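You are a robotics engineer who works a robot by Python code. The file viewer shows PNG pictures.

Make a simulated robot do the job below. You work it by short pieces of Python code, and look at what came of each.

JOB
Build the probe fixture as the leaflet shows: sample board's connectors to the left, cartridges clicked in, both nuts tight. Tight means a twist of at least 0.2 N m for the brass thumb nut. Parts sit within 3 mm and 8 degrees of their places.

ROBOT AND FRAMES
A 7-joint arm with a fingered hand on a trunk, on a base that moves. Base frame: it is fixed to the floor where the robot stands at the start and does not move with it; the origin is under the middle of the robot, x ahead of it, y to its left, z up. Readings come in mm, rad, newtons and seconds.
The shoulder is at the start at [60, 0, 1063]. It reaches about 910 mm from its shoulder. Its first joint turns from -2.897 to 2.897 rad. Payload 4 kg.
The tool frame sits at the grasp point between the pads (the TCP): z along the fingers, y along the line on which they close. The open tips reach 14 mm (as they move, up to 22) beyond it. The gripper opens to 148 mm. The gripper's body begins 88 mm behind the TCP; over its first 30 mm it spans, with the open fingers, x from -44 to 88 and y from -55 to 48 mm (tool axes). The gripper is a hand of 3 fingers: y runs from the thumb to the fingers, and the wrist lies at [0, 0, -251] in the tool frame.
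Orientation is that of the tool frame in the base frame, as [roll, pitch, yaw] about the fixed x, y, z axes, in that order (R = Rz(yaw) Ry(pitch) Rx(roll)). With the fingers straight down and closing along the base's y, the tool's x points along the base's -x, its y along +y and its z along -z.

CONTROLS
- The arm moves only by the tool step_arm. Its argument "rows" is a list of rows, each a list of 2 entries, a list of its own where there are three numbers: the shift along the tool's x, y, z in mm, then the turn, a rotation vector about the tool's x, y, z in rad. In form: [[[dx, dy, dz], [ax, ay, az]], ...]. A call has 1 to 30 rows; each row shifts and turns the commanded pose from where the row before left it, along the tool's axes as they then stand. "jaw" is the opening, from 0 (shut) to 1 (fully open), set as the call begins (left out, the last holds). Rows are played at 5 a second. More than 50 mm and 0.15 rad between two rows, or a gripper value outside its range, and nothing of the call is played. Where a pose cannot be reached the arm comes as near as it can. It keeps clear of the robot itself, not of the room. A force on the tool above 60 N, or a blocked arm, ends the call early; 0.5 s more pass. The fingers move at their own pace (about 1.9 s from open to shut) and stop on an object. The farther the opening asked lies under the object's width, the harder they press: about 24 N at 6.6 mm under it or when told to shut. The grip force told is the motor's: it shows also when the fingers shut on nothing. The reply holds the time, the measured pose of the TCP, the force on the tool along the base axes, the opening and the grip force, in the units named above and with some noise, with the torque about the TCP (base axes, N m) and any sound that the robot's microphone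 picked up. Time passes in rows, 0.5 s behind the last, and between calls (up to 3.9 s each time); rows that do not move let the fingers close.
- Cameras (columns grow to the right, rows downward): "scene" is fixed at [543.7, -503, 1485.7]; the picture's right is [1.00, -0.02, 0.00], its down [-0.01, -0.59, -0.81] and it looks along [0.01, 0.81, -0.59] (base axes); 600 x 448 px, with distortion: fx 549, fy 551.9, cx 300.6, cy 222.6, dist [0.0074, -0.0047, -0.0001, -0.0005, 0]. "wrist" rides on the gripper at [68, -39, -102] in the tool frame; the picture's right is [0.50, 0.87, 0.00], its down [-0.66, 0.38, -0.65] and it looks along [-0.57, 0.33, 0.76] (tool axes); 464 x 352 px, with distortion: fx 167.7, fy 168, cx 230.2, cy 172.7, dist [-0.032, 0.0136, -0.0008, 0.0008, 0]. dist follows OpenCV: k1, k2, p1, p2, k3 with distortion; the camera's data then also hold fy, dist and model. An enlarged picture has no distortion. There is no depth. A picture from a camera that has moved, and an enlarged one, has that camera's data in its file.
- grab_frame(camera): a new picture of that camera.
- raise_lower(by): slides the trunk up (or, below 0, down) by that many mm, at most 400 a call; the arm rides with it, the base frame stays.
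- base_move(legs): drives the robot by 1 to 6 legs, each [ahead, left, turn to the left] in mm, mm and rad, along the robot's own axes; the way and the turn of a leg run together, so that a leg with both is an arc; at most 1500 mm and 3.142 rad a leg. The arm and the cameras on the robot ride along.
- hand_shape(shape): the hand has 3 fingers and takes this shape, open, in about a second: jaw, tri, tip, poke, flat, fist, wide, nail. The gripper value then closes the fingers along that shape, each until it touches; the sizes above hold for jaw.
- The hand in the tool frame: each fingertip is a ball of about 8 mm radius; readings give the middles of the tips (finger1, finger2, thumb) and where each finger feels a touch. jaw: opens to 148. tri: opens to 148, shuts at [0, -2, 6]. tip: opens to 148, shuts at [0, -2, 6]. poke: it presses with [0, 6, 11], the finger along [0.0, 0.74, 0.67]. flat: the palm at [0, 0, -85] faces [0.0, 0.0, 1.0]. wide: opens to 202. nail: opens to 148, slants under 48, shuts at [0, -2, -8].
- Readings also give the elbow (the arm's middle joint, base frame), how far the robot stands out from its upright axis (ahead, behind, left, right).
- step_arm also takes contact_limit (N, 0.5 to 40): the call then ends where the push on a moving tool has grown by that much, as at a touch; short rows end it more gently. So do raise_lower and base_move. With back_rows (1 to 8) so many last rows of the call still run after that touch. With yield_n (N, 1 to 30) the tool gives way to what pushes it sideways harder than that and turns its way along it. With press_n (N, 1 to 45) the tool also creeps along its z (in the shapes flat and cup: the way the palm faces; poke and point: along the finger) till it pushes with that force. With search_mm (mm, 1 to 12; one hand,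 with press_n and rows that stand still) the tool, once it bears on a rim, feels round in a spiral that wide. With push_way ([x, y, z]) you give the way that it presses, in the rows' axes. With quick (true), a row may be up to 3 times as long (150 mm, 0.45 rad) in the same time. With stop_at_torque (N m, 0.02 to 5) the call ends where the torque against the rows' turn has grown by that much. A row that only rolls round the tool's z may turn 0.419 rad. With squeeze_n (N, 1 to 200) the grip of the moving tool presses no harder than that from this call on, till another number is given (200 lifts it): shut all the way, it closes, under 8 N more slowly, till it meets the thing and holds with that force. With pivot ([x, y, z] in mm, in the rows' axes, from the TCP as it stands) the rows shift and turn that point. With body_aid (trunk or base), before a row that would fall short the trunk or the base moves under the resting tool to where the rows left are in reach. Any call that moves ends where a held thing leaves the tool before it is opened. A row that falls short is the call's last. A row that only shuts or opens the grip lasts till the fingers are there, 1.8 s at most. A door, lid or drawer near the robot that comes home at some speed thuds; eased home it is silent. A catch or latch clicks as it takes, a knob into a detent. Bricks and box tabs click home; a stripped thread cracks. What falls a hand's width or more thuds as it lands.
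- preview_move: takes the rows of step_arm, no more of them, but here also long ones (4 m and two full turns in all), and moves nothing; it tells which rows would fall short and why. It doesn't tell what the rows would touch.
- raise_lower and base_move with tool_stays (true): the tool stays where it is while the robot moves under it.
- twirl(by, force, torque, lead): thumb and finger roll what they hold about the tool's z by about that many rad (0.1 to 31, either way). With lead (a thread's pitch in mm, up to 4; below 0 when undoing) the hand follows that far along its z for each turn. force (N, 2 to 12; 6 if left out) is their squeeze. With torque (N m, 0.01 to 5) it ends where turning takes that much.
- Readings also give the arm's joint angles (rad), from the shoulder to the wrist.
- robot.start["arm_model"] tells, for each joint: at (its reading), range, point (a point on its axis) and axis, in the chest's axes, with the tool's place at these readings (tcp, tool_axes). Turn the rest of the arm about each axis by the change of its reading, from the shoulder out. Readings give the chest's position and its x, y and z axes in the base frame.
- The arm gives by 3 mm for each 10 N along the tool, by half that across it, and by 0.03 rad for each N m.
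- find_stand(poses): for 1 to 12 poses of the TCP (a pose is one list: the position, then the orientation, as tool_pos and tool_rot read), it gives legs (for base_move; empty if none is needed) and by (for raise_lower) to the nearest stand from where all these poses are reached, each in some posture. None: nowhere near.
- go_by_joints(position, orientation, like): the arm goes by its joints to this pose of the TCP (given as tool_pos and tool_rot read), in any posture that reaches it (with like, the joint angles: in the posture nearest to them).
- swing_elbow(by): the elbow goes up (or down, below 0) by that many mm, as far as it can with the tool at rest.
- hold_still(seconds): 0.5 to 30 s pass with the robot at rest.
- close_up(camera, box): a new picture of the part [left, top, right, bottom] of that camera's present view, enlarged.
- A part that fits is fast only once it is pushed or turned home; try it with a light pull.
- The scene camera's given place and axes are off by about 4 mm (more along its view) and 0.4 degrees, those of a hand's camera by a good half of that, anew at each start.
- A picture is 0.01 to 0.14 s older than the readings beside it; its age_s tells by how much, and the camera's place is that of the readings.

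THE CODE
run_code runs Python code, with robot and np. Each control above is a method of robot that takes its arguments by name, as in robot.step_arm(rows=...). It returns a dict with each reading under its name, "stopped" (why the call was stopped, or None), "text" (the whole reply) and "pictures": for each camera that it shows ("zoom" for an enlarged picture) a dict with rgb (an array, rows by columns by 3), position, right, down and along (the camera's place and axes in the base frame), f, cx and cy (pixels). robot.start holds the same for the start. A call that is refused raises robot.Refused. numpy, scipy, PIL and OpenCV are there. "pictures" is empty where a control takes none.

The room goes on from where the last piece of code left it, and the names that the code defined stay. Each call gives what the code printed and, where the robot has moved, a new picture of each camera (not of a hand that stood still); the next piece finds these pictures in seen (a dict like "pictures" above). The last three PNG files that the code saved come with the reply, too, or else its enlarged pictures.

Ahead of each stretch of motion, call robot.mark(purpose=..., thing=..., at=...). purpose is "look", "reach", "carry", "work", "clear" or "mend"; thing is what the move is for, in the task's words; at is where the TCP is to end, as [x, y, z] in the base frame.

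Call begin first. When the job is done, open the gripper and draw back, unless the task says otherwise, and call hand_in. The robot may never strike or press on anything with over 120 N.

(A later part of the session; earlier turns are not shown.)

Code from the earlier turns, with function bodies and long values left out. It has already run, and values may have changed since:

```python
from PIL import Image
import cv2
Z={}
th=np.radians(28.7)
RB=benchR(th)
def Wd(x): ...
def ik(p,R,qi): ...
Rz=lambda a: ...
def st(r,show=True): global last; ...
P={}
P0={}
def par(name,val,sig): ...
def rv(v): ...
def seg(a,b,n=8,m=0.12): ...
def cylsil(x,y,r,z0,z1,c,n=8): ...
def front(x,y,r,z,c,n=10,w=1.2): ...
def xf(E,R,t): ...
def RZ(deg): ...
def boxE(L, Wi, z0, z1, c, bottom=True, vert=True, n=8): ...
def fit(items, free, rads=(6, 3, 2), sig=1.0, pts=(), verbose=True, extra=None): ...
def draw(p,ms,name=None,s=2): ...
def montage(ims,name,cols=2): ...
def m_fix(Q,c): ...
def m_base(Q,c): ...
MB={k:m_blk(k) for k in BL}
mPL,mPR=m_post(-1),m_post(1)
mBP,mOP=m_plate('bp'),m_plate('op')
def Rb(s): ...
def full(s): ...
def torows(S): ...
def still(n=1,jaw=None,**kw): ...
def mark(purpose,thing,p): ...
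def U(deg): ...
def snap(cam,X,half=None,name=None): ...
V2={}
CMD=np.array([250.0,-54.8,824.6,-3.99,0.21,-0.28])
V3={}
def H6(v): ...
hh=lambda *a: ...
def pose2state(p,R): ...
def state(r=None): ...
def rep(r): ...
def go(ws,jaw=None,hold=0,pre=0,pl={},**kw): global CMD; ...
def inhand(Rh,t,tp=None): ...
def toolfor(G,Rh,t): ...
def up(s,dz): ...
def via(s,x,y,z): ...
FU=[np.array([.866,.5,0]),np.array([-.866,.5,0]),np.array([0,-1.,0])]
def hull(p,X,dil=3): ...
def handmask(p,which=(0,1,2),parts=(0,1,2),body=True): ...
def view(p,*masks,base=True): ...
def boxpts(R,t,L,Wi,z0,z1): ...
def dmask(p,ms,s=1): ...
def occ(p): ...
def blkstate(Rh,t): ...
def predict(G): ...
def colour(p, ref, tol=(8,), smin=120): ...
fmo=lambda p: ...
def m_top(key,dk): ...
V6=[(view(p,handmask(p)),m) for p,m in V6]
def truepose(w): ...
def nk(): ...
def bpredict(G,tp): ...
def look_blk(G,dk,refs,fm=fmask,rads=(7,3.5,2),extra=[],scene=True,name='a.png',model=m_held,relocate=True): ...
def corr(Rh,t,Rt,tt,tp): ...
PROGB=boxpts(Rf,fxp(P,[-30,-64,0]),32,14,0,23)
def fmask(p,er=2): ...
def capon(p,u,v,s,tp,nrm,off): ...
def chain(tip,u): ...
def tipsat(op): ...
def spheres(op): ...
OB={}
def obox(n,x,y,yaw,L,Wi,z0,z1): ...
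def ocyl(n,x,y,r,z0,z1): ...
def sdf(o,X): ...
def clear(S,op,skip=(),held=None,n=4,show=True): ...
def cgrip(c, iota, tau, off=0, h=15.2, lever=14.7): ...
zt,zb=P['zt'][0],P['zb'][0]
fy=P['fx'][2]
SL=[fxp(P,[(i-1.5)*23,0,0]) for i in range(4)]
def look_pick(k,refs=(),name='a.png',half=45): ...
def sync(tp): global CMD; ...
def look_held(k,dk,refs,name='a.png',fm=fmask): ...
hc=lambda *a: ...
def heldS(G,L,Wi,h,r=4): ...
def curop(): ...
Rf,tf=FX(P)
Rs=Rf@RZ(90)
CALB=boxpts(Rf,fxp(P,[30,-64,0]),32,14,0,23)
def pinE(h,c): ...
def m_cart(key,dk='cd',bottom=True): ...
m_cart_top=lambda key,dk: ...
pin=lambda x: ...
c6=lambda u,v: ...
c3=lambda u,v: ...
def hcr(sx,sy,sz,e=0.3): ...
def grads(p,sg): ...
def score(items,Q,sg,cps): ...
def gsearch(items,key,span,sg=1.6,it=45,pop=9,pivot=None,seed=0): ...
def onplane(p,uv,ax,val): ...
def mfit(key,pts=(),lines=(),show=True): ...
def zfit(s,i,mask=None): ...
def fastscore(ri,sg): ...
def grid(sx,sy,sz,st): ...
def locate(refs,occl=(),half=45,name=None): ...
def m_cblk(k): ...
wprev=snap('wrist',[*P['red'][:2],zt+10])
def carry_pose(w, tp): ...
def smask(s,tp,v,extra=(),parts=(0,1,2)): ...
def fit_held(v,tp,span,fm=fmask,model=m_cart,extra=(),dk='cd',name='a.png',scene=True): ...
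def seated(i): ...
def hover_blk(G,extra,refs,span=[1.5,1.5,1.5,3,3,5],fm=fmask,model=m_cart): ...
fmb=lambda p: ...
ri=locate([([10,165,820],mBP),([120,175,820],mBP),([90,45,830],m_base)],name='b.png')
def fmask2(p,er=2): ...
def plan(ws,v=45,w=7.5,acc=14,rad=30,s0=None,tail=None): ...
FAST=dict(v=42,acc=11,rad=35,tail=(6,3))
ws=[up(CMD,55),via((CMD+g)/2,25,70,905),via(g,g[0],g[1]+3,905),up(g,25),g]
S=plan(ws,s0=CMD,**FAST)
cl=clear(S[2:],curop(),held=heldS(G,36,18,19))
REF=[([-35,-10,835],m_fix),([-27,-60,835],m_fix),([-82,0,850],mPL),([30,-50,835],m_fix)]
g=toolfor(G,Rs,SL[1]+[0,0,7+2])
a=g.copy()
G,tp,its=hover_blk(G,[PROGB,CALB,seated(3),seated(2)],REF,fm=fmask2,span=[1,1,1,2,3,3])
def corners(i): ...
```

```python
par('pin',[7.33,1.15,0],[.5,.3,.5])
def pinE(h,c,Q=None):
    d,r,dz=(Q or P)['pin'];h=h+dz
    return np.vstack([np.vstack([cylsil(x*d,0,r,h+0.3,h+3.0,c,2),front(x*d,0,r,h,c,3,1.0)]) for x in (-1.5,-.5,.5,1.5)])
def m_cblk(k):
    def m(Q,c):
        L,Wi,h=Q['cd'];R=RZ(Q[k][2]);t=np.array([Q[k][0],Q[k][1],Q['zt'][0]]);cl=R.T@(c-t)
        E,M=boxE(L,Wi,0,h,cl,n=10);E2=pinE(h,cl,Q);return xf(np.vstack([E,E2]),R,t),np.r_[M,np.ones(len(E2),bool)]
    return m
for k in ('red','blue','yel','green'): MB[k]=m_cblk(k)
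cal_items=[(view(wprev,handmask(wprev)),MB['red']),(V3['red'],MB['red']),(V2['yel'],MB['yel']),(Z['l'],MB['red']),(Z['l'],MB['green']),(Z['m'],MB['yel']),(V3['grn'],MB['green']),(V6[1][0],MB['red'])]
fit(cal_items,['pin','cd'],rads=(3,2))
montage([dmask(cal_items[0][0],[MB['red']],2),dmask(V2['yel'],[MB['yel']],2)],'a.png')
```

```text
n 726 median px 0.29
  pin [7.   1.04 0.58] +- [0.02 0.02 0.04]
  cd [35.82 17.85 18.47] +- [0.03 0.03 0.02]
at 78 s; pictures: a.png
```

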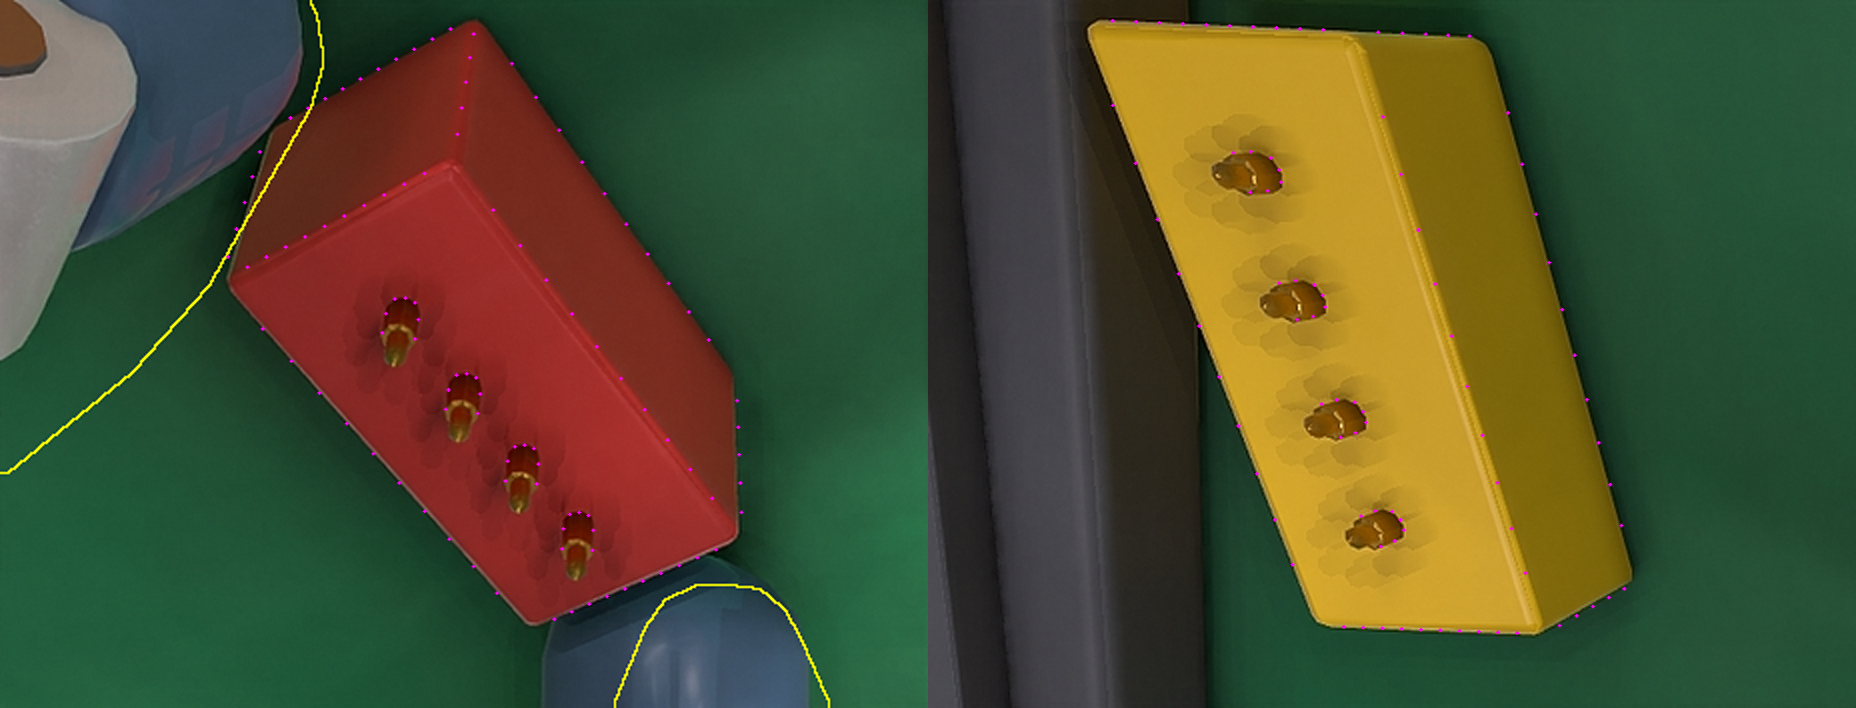

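```python
def m_cart(key,dk='cd',bottom=True):
    def m(Q,c):
        L,Wi,h=Q[dk];R,t=H6(Q[key]);cl=R.T@(c-t);E,M=boxE(L,Wi,0 if bottom else 8,h,cl,n=10,bottom=bottom);E2=pinE(h,cl,Q)
        X=E[:,:3];M=M&~((np.abs(np.abs(X[:,0])-L/2)<.01)&(np.abs(X[:,1])<6.5)&(X[:,2]>6))
        return xf(np.vstack([E,E2]),R,t),np.r_[M,np.ones(len(E2),bool)]
    return m
mc=m_cart('h')
G,its=fit_held(P['h']+[0,.5,0,0,1,0],tp,[1.2,1.5,1,2,3,3],fm=fmask2,model=m_cart,extra=[PROGB,CALB,seated(3),boxpts(Rs,SL[2],36,18,0,19)]);print(corners(1))
```

```text
was [ -8.82   0.11 839.36  89.45   0.44   0.19] 
held [ -8.21   0.36 839.07  89.68   2.29  -1.81] 75.7
[[  9.17 -18.52   7.93]
 [ -8.82 -18.21   7.36]
 [  9.75  17.44   9.37]
 [ -8.24  17.75   8.81]]
at 78 s; pictures: a.png
```

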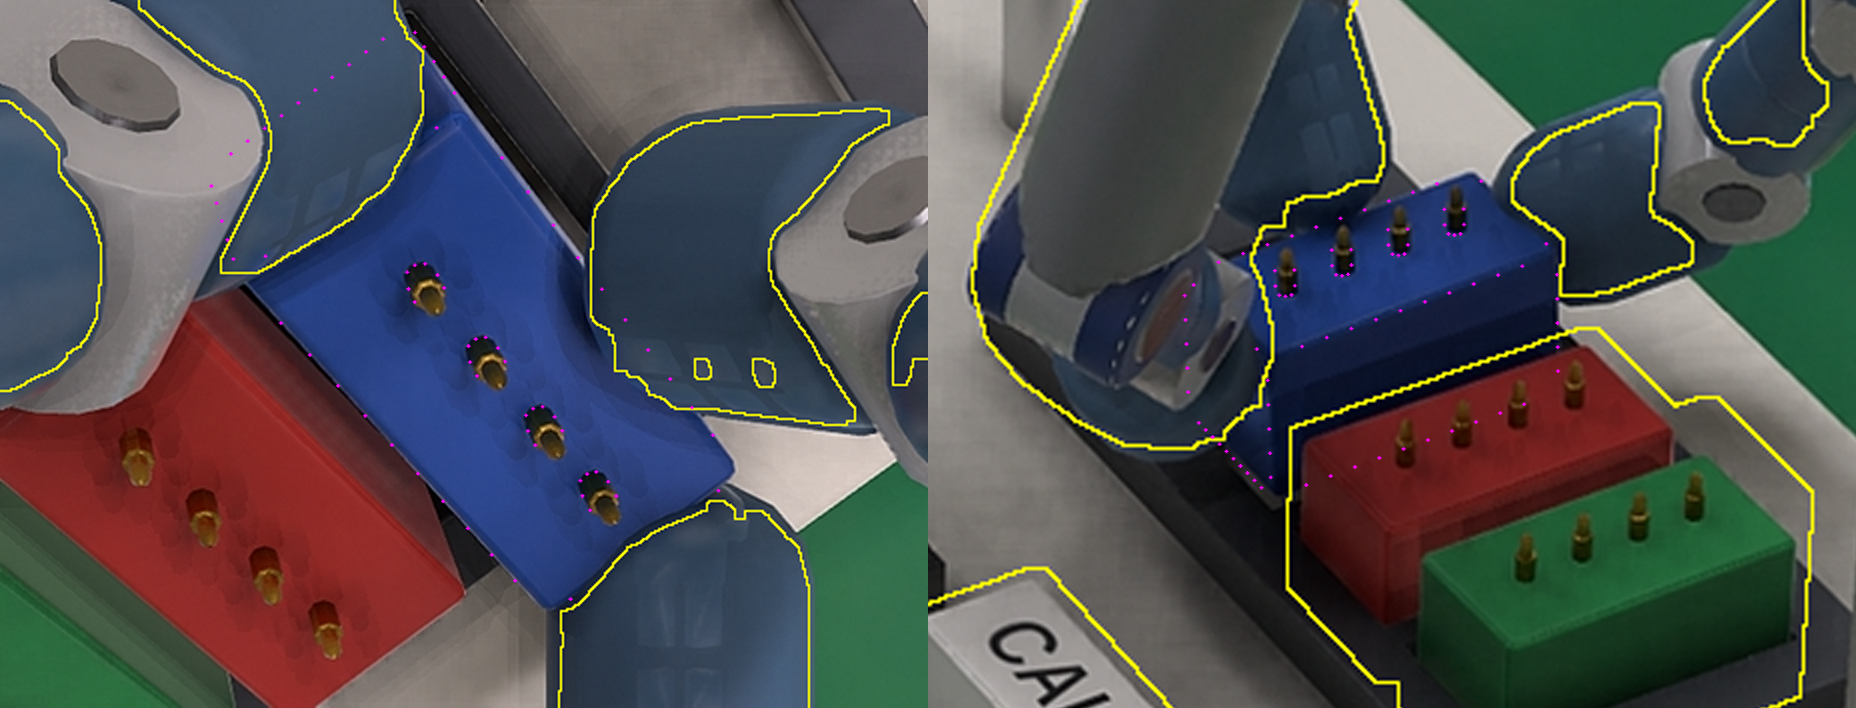

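```python
g=toolfor(G,rv(np.radians([1,-.8,0]))@Rs,SL[1]+[0,0,8]);print(g-CMD)
r=go([g,up(g,-8.8)],hold=1,pl=dict(v=2.5,w=1.5,acc=3,rad=0.3),contact_limit=4)
s=snap('scene',SL[1]+[0,0,12]);P['h']=np.r_[SL[1],fy+90,0,0];Image.fromarray(draw(s,[mc],s=4)[500:1300,700:1700]).save('b.png')
```

```text
[-0.06  0.77 -0.2   0.7  -1.58  1.02]
CMD reset
t 79.2 state [-20.87   2.08 862.   -59.43   1.82  19.91] err [0. 0. 0. 0. 0. 0.] F [-0.43  0.46  0.1 ] stopped: stopped in row 5: the force on the tool changed by as much as was asked; the commanded pose now lies on the row's line, as far along as the tool got
   ft_torque: [0.02, 0.03, 0.02] | gripper_width: 29.2 | grip_force: 6.9 | fingertips: [[1.2, 1.6, 3.6], [-22.6, 13.9, 5.1], [0.2, -27.3, 4.1]] | touch: [[-4.2, -2.4, 6.6], [-20.3, 9.3, 4.5], [-2.9, -22.6, 6.7]] | joint angles: [-0.061, 0.438, -0.197, 2.166, 0.721, 0.689, -1.248] | joints allow a turn about the tool's z of: [4.712, -3.316] | stopped in row 5: the force on the tool changed by as much as was asked; the commanded pose now lies on the row's line, as far along as the tool got
at 79 s; pictures: scene, wrist, b.png
```

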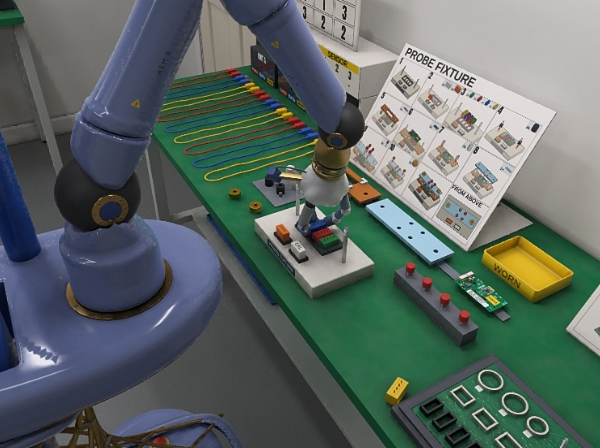

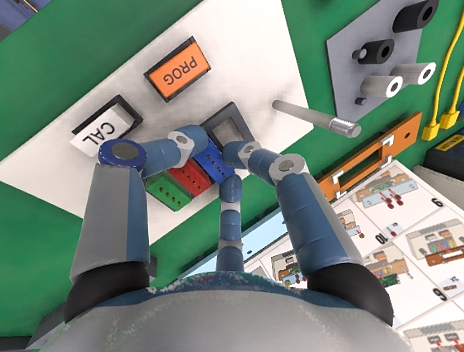

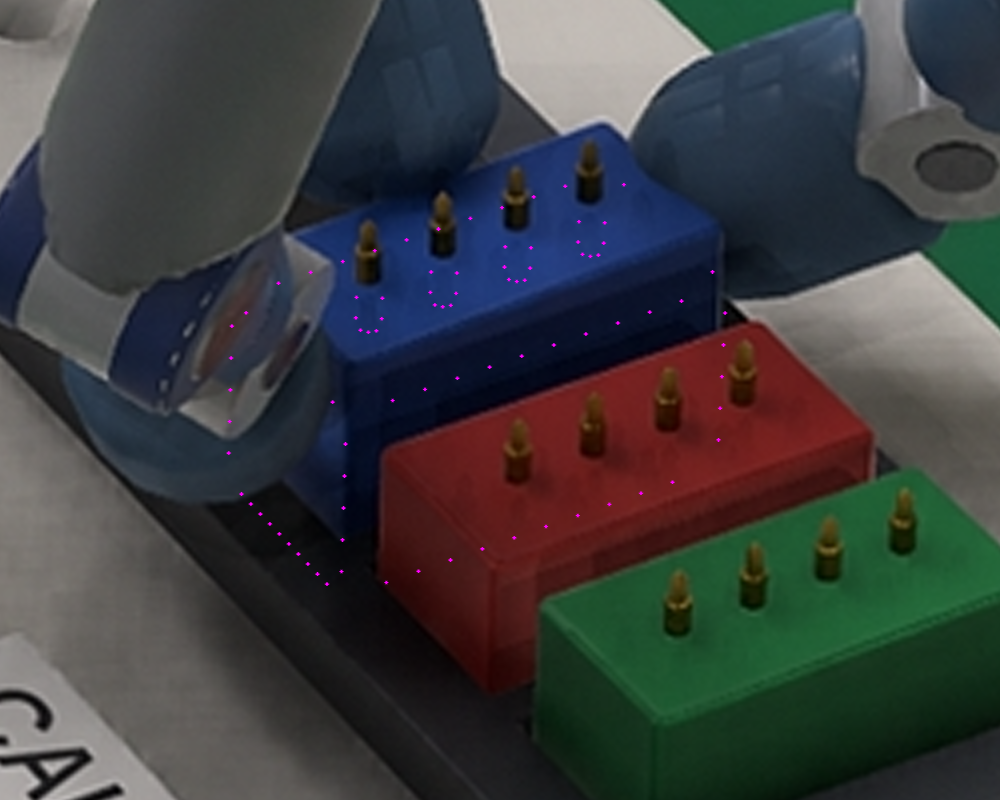

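```python
EX=[PROGB,CALB,seated(3),boxpts(Rs,SL[2],36,18,0,19)]
G,tp,its=hover_blk(G,EX,REF,fm=fmask2,span=[2,2,2,2.5,3.5,3.5]);print(corners(1))
```

```text
true tool [-19.45   1.89 861.51 -59.31   1.74  19.99] err [ 1.42 -0.18 -0.49  0.12 -0.07  0.09]
was [ -8.43   0.57 836.03  90.94   1.06  -0.65] 
held [ -8.61   0.52 835.87  91.55   0.43  -0.57] 74.9
[[  9.35 -18.08   5.13]
 [ -8.64 -18.37   4.94]
 [  8.78  17.92   5.39]
 [ -9.22  17.63   5.2 ]]
at 79 s; pictures: b.png, a.png
```

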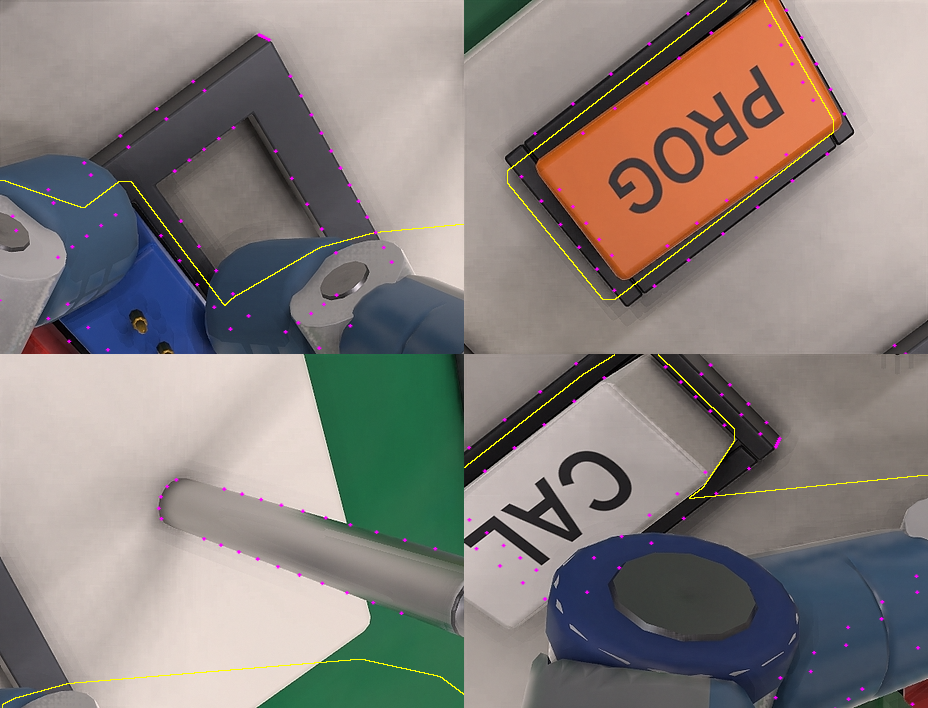

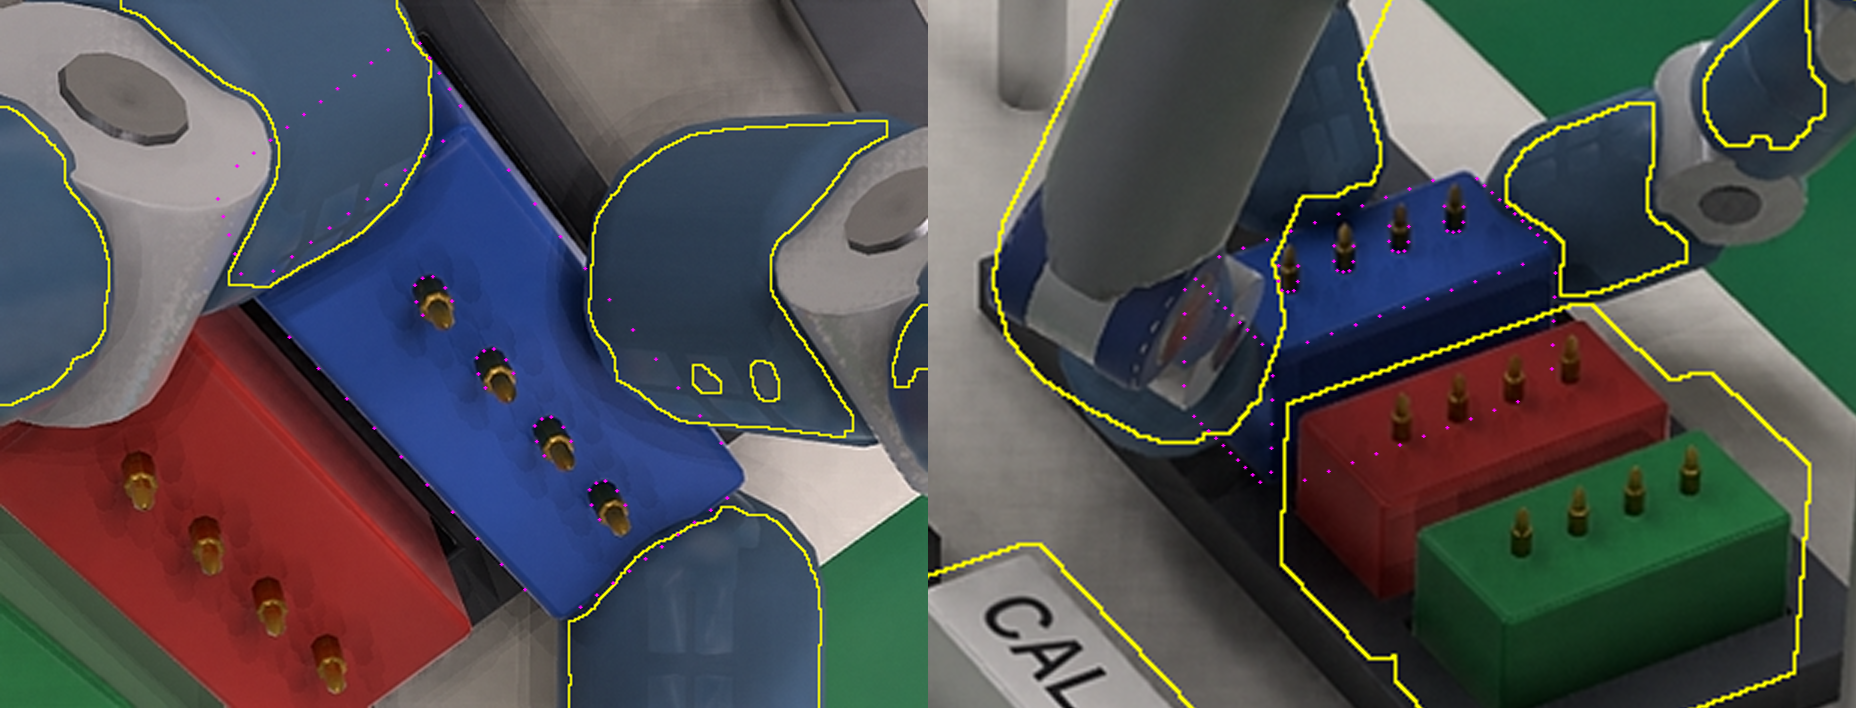

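```python
r=go([CMD+[0,0.2,-5.3,-0.5,0,0]],hold=1,pl=dict(v=2.5,w=1,acc=2),contact_limit=6)
mark('clear','blue pin block',up(CMD,60))
r=still(1,jaw=47)
ri=locate(REF,[seated(1),seated(2),seated(3),PROGB,CALB]);tp=truepose(ri[0][0]);print(pose2state(*tp)-CMD);sync(tp)
s=snap('scene',SL[1]+[0,0,12]);s=smask(fmask2(s),tp,np.r_[SL[1],0,0,0]);zfit(s,1);Image.fromarray(draw(s,[mc],s=4)[500:1300,700:1700]).save('b.png')
obox('blue',*SL[1][:2],fy+90,36,18,zb,zb+19);obox('pins1',*SL[1][:2],fy+90,24,2.4,zb,zb+25)
obox('tray',520,0,0.6,300,200,zt,zt+15);obox('tray2',523,0,0.6,294,186,zt,zt+22)
def cgrip2(c,iota,tau,idle,off=0,h=15.5,lever=14.7):
    lam=np.radians(iota+180);s=np.array([0,0,0,iota+[120,-120,0][idle],-tau*np.sin(lam),tau*np.cos(lam)]);R=Rb(s)
    s[:3]=np.array(c)+[0,0,h]+off*U(iota+180)-R@(-lever*FU[idle]+[0,0,5.8]);s[3]+=360*np.round((CMD[3]-s[3])/360);return s
for idle in (2,1):
  for tau in (35,):
    g=cgrip2([*P['yel'][:2],zt],P['yel'][2]-90,tau,idle);print(idle,tau,g);clear(g,53,skip=('yel',));op=np.full(3,42.);op[idle]=-12;clear(g,op,skip=('yel',))
    print(robot.preview_move(rows=torows(plan([up(CMD,80),up(g,80),g],s0=CMD)))['text'].split('\n')[0])
    q,e=ik(Rz(th).T@(Wd(g[:3])-np.array(last['chest position'])),Rz(th).T@RB@Rb(g),np.array(last['joint angles']));print(q,e)
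    g=cgrip2(SL[0]+[0,0,3.5],fy,tau,idle);print('  slot',g);clear(g,49,n=5);clear(g,op,n=5);op[idle]=14;clear(g,op,n=2)
```

```text
t 80.5 state [-21.47   1.38 857.6  -60.06   1.69  20.02] err [-2.02 -0.71  1.39 -0.25 -0.05  0.02] F [-1.17 -1.3   5.2 ] stopped: None
   ft_torque: [-0.05, 0.1, -0.03] | gripper_width: 29.0 | grip_force: 7.4 | fingertips: [[1.2, 1.6, 3.6], [-22.6, 13.9, 5.1], [0.2, -27.3, 4.1]] | touch: [[-4.1, -2.6, 5.8], [-20.3, 9.1, 4.4], [-3.4, -25.4, 8.6]] | joint angles: [-0.056, 0.449, -0.194, 2.166, 0.73, 0.684, -1.25] | joints allow a turn about the tool's z of: [4.712, -3.316]
t 82.9 state [-21.65   1.48 857.6  -59.96   1.83  20.06] err [-2.2  -0.62  1.39 -0.16  0.09  0.06] F [-0.88  0.48  0.3 ] stopped: None
   mean force: [0.19, 0.31, 0.63] | ft_torque: [0.01, -0.03, -0.02] | gripper_width: 49.2 | grip_force: 0.1 | fingertips: [[27.3, 15.9, 5.6], [-28.0, 16.2, 6.2], [-0.1, -33.0, 6.2]] | joint angles: [-0.056, 0.447, -0.192, 2.169, 0.731, 0.681, -1.253] | joints allow a turn about the tool's z of: [4.538, -3.316]
[ 0.61 -0.18  1.52 -0.11  0.07 -0.  ]
foot over floor 0.53 [ -8.58   0.9  831.23  90.3   -0.22  -0.02]
2 35 [358.02 -70.06 829.65  24.32  14.41 -31.89]
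  clearance [(2.6, 'tray', 'f0.2', np.float64(0.0)), (6.0, 'bench', 'f0.2', np.float64(0.0)), (10.0, 'tray2', 'f0.2', np.float64(0.0)), (104.2, 'rack', 'f1.0', np.float64(0.0))]
  clearance [(2.5, 'tray', 'f0.2', np.float64(0.0)), (6.3, 'tray2', 'f2.2', np.float64(0.0)), (7.6, 'bench', 'f0.2', np.float64(0.0)), (105.0, 'rack', 'f1.0', np.float64(0.0))]
every row is in reach
[ 0.07  0.64 -0.69  2.36 -0.22 -0.28 -2.31] 0.002362901134420899
  slot [-22.96   0.59 862.88   0.63   0.39 -35.  ]
  clearance [(3.3, 'frame', 'f1.2', np.float64(0.0)), (10.0, 'prog', 'f0.2', np.float64(0.0)), (10.1, 'base', 'f0.2', np.float64(0.0)), (10.3, 'blue', 'f0.2', np.float64(0.0)), (12.2, 'postL', 'palm', np.float64(0.0))]
  clearance [(0.9, 'pins1', 'f2.2', np.float64(0.0)), (1.6, 'blue', 'f2.2', np.float64(0.0)), (4.1, 'frame', 'f0.2', np.float64(0.0)), (11.1, 'base', 'f0.2', np.float64(0.0)), (11.9, 'prog', 'f0.2', np.float64(0.0))]
  clearance [(3.0, 'pins1', 'f2.2', np.float64(0.0)), (4.1, 'frame', 'f0.2', np.float64(0.0))]
1 35 [358.01 -70.06 829.65 -95.68  14.41 -31.89]
  clearance [(2.6, 'tray', 'f2.2', np.float64(0.0)), (6.0, 'bench', 'f2.2', np.float64(0.0)), (10.0, 'tray2', 'f2.2', np.float64(0.0)), (104.2, 'rack', 'f0.0', np.float64(0.0))]
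  clearance [(2.5, 'tray', 'f2.2', np.float64(0.0)), (6.3, 'tray2', 'f1.2', np.float64(0.0)), (7.6, 'bench', 'f2.2', np.float64(0.0)), (105.0, 'rack', 'f0.0', np.float64(0.0))]
every row is in reach
[ 0.44  0.54 -0.28  2.36  0.49 -0.31 -1.05] 0.0032995791056241127
  slot [ -22.96    0.59  862.88 -119.37    0.39  -35.  ]
  clearance [(3.3, 'frame', 'f2.2', np.float64(0.0)), (10.0, 'prog', 'f2.2', np.float64(0.0)), (10.1, 'base', 'f2.2', np.float64(0.0)), (10.3, 'blue', 'f0.2', np.float64(0.0)), (12.2, 'postL', 'palm', np.float64(0.0))]
  clearance [(0.9, 'pins1', 'f1.2', np.float64(0.0)), (1.6, 'blue', 'f1.2', np.float64(0.0)), (4.1, 'frame', 'f2.2', np.float64(0.0)), (11.1, 'base', 'f2.2', np.float64(0.0)), (11.9, 'prog', 'f2.2', np.float64(0.0))]
  clearance [(3.0, 'pins1', 'f1.2', np.float64(0.0)), (4.1, 'frame', 'f2.2', np.float64(0.0))]
at 83 s; pictures: scene, wrist, b.png
```

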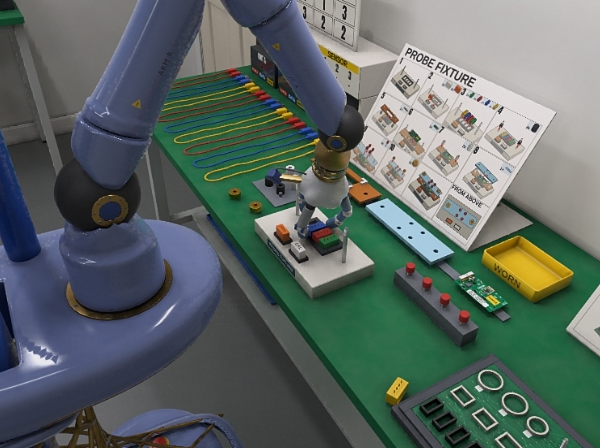

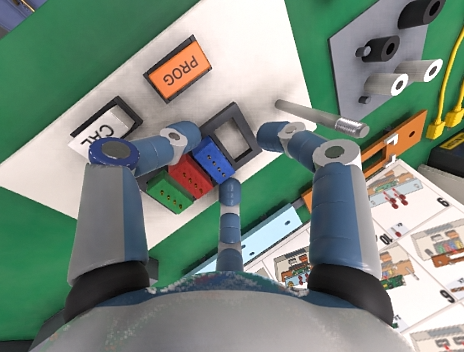

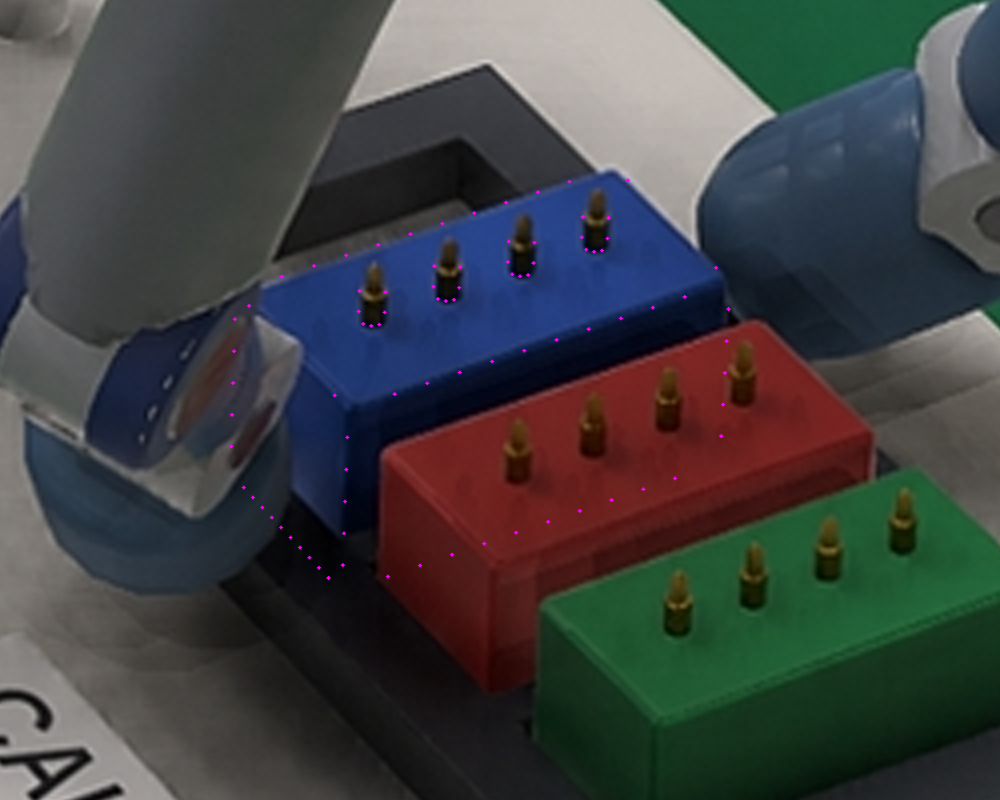

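```python
g=cgrip2([*P['yel'][:2],zt],P['yel'][2]-90,35,2,off=2);gy=g.copy()
CMD[2]-=1
ws=[up(CMD,50)+[4,0,0,0,0,0],via(CMD*.8+g*.2,40,-10,955),via(CMD*.3+g*.7,230,-50,950),via(g,g[0]-4,g[1],880),up(g,12)]
S=plan(ws,s0=CMD,**FAST);print(len(S));cl=clear(S[2:],53,skip=('yel',),n=5);clear(g,53,skip=('yel',))
print(robot.preview_move(rows=torows(S))['text'].split('\n')[0])
assert cl[0][0]>4
mark('reach','yellow pin block',g)
r=go(ws,jaw=53,pl=FAST)
tp=look_pick('yel')
w=snap('wrist',[355,-85,812],half=60);Image.fromarray(draw(w,[lambda Q,c:np.vstack([seg([370,-101,815],[370,-40,815],20),seg([370,-101,815],[420,-101,815],20)])])).save('b.png')
```

```text
22
  clearance [(8.6, 'tray', 'f0.2', np.float64(19.0)), (11.7, 'blue', 'f2.2', np.float64(0.0)), (12.0, 'pins1', 'f2.2', np.float64(0.0)), (12.0, 'postL', 'f0.2', np.float64(0.0)), (12.4, 'tray2', 'f0.2', np.float64(19.0))]
  clearance [(4.4, 'tray', 'f0.2', np.float64(0.0)), (6.0, 'bench', 'f0.2', np.float64(0.0)), (12.0, 'tray2', 'f0.2', np.float64(0.0)), (105.0, 'rack', 'f1.0', np.float64(0.0))]
every row is in reach
t 87.4 state [355.4  -69.06 841.8   24.37  14.28 -31.81] err [-0.79  1.83  0.15  0.05 -0.14  0.08] F [ 0.94  0.05 -0.2 ] stopped: None
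   ft_torque: [-0.01, 0.01, -0.01] | gripper_width: 53.4 | grip_force: 0.1 | fingertips: [[30.6, 16.7, 5.7], [-30.1, 16.9, 6.0], [-0.2, -33.9, 6.7]] | joint angles: [-0.122, 0.714, -0.913, 2.363, -0.672, -0.309, -1.796] | joints allow a turn about the tool's z of: [6.283, -2.269]
true tool [354.28 -71.64 842.11  24.47  14.25 -31.85] err [-1.92 -0.76  0.45  0.15 -0.17  0.05] noise [-2.01  0.87  0.68 -0.29  0.09  1.21]
at 87 s; pictures: scene, wrist, a.png, b.png
```

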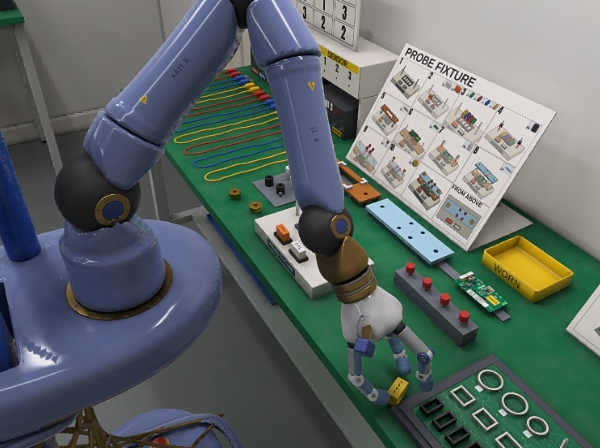

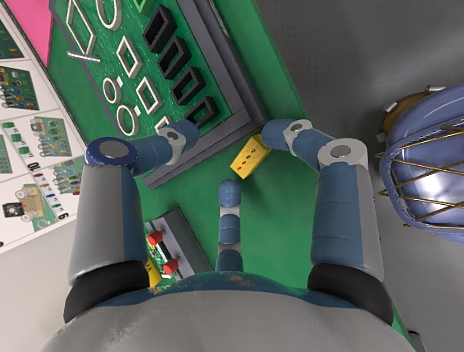

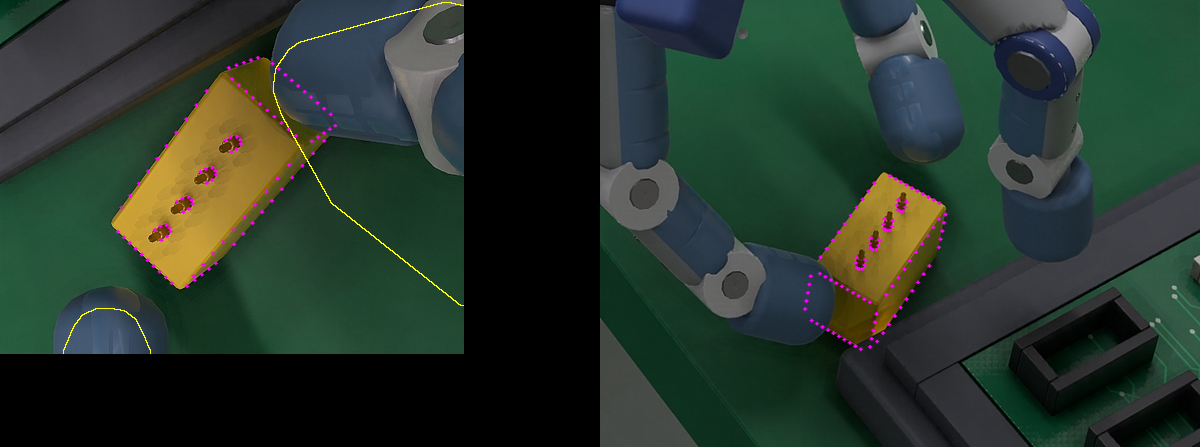

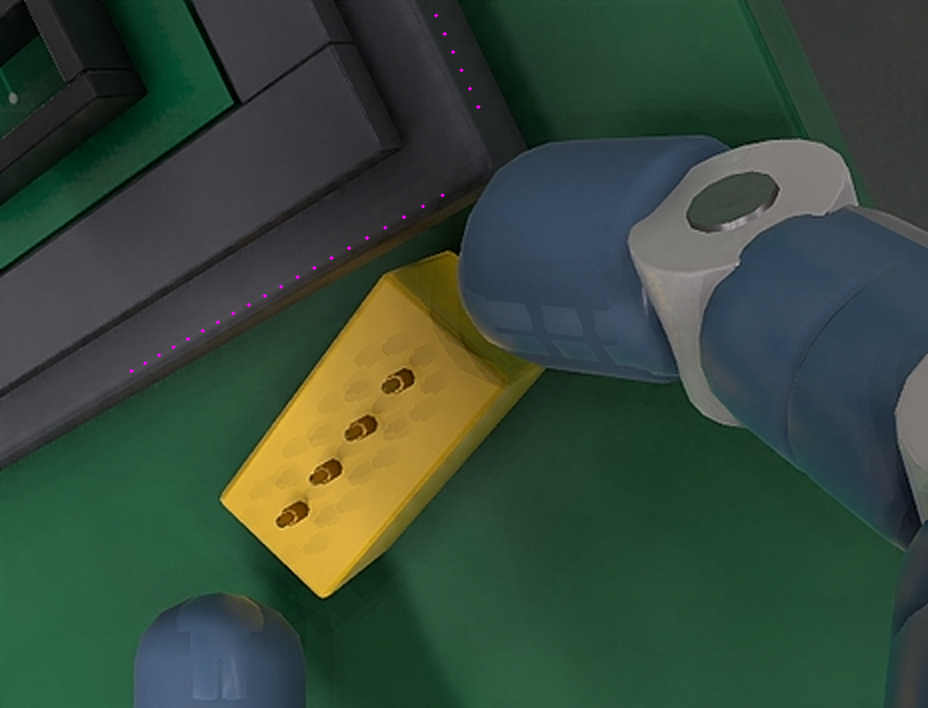

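```python
sync(tp)
r=go([gy+[-0.6,-0.2,0,0,0,0]],pl=dict(v=6,w=2,acc=4))
r=still(9,jaw=0,squeeze_n=7)
# the arm's small step is taken as commanded; the scene view pins the block
tp=(CMD[:3].copy(),Rb(CMD));carry_pose(snap('wrist',[*P['yel'][:2],zt+10]),tp)
par('h',np.r_[P['yel'][0]+2,P['yel'][1]+1,zt+1,P['yel'][2],0,0],[3,3,3,6,6,6])
G,its=fit_held(P['h'].copy(),tp,[4,3.5,2.5,6,7,7],model=m_cart)
```

```text
t 88.5 state [356.16 -70.38 829.4   24.37  14.28 -31.81] err [ 0.56  0.7  -0.25  0.05 -0.14  0.08] F [-0.77 -0.15  0.1 ] stopped: None
   ft_torque: [0.01, 0.0, 0.0] | gripper_width: 53.4 | grip_force: 0.1 | fingertips: [[30.6, 16.7, 5.7], [-30.1, 16.9, 6.0], [-0.2, -33.9, 6.7]] | joint angles: [-0.113, 0.77, -0.904, 2.358, -0.646, -0.354, -1.792] | joints allow a turn about the tool's z of: [6.283, -2.269]
t 92.7 state [355.84 -70.55 829.4   24.37  14.28 -31.81] err [ 0.24  0.53 -0.25  0.05 -0.14  0.08] F [-1.65  0.11 -0.7 ] stopped: None
   mean force: [-0.25, 0.46, 0.18] | ft_torque: [0.01, 0.0, -0.02] | gripper_width: 20.8 | grip_force: 6.6 | fingertips: [[23.9, 13.4, 4.5], [-22.9, 11.3, 4.9], [-0.3, -3.1, 3.1]] | touch: [[19.8, 12.2, 7.1], [-18.1, 11.8, 4.6], [-0.4, 1.7, 6.3]] | joint angles: [-0.113, 0.768, -0.904, 2.358, -0.646, -0.353, -1.792] | joints allow a turn about the tool's z of: [6.283, -2.269]
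was [352.07 -72.65 801.97 114.32   0.     0.  ] 
held [352.5  -74.61 805.11 112.38   1.05   2.84] 55.5
at 93 s; pictures: scene, wrist, a.png
```

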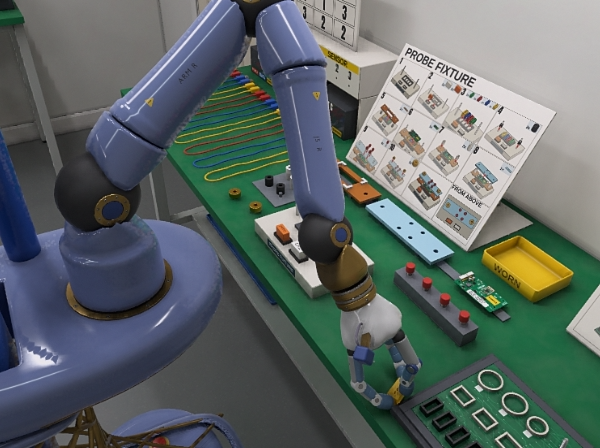

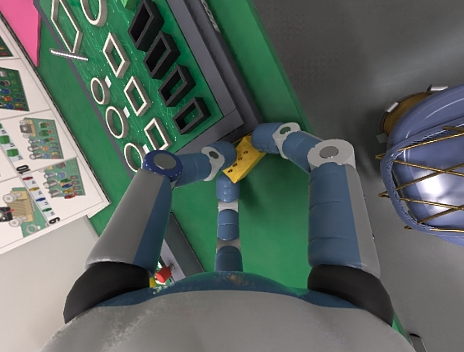

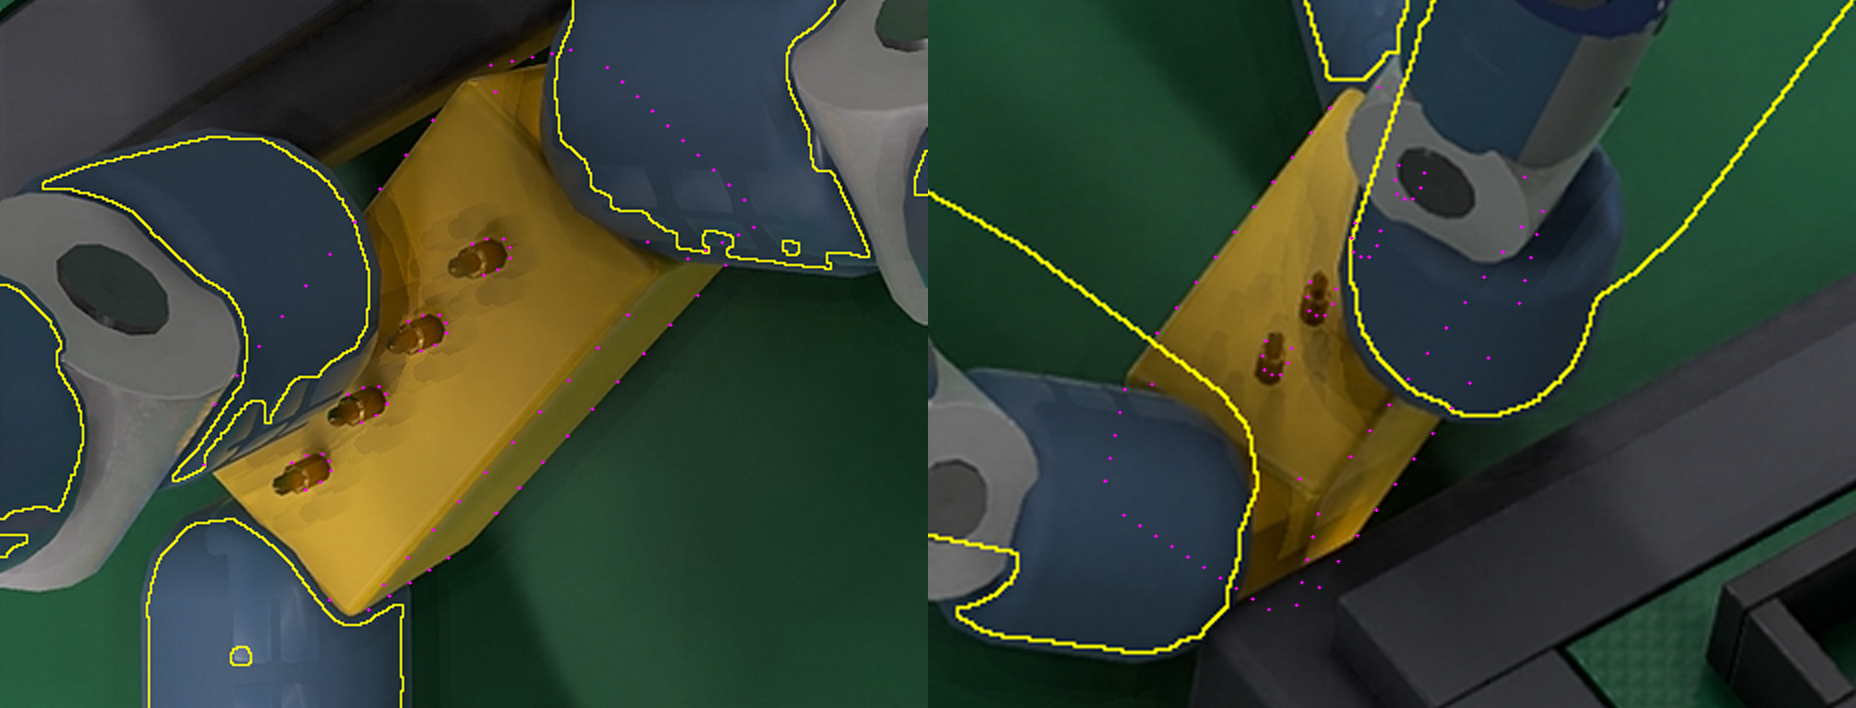

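```python
G,its=fit_held(P['h'].copy(),tp,[2,2,3,3,5,5],model=m_cart,scene=False,name='c.png')
OB.pop('yel')
g=toolfor(G,Rs,SL[0]+[0,0,7+5]);print(g)
ws=[up(CMD,45)+[-5,0,0,0,0,0],via(CMD*.6+g*.4,200,-45,955),via(g,g[0]+8,g[1],958),up(g,40),g]
S=plan(ws,s0=CMD,**FAST);print(len(S));cl=clear(S[2:],curop(),held=heldS(G,36,18,19),n=5);clear(up(g,-8.5),curop(),n=5)
print(robot.preview_move(rows=torows(S))['text'].split('\n')[0])
assert cl[0][0]>3
mark('carry','yellow pin block',g)
r=go(ws,pl=FAST)
REF=[([-50,-10,835],m_fix),([-27,-60,835],m_fix),([-82,0,850],mPL),([30,-50,835],m_fix),([20,-20,835],m_fix)]
EX=[PROGB,CALB,seated(3),seated(2),boxpts(Rs,SL[1],36,18,0,19)]
G,tp,its=hover_blk(G,EX,REF,span=[2,2,2,2.5,3.5,3.5],model=m_cart);print(corners(0))
```

```text
was [352.5  -74.61 805.11 112.38   1.05   2.84] 
held [352.24 -73.68 803.79 112.64   0.68   3.25] 45.1
[-28.85   2.48 868.69   2.93  -0.18 -37.73]
19
  clearance [(5.0, 'blue', 'held', np.float64(15.0)), (5.0, 'frame', 'held', np.float64(16.0)), (8.5, 'pins1', 'f2.2', np.float64(16.0)), (12.0, 'base', 'held', np.float64(16.0)), (13.4, 'tray', 'held', np.float64(0.0))]
  clearance [(1.3, 'blue', 'f2.2', np.float64(0.0)), (1.4, 'frame', 'f1.2', np.float64(0.0)), (4.8, 'pins1', 'f2.2', np.float64(0.0)), (8.4, 'base', 'f1.2', np.float64(0.0)), (12.6, 'postL', 'palm', np.float64(0.0))]
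every row is in reach
t 96.8 state [-28.8    4.25 869.6    2.7    0.05 -37.59] err [ 0.05  1.77  0.91 -0.23  0.23  0.14] F [ 0.64 -0.92  0.1 ] stopped: None
   ft_torque: [0.02, -0.03, 0.0] | gripper_width: 19.1 | grip_force: 7.1 | fingertips: [[24.1, 11.3, 4.9], [-22.6, 11.9, 5.4], [-0.3, -3.1, 3.1]] | touch: [[17.4, 11.9, 5.8], [-18.1, 10.7, 5.3], [-0.7, 1.2, 3.3]] | joint angles: [-1.155, 0.819, -0.859, 1.944, -0.012, 0.876, -1.21] | joints allow a turn about the tool's z of: [5.236, -2.443]
true tool [-28.17   3.96 869.23   2.81   0.02 -37.54] err [ 0.67  1.48  0.55 -0.12  0.2   0.19]
was [-31.09   2.09 843.25  90.6    0.26   0.19] 
held [-30.74   1.72 843.36  91.01  -1.86   1.02] 64.8
[[ 10.07 -16.71  13.07]
 [ -7.92 -16.82  13.4 ]
 [  9.83  19.27  11.91]
 [ -8.17  19.16  12.24]]
at 97 s; pictures: scene, wrist, c.png, b.png, a.png
```

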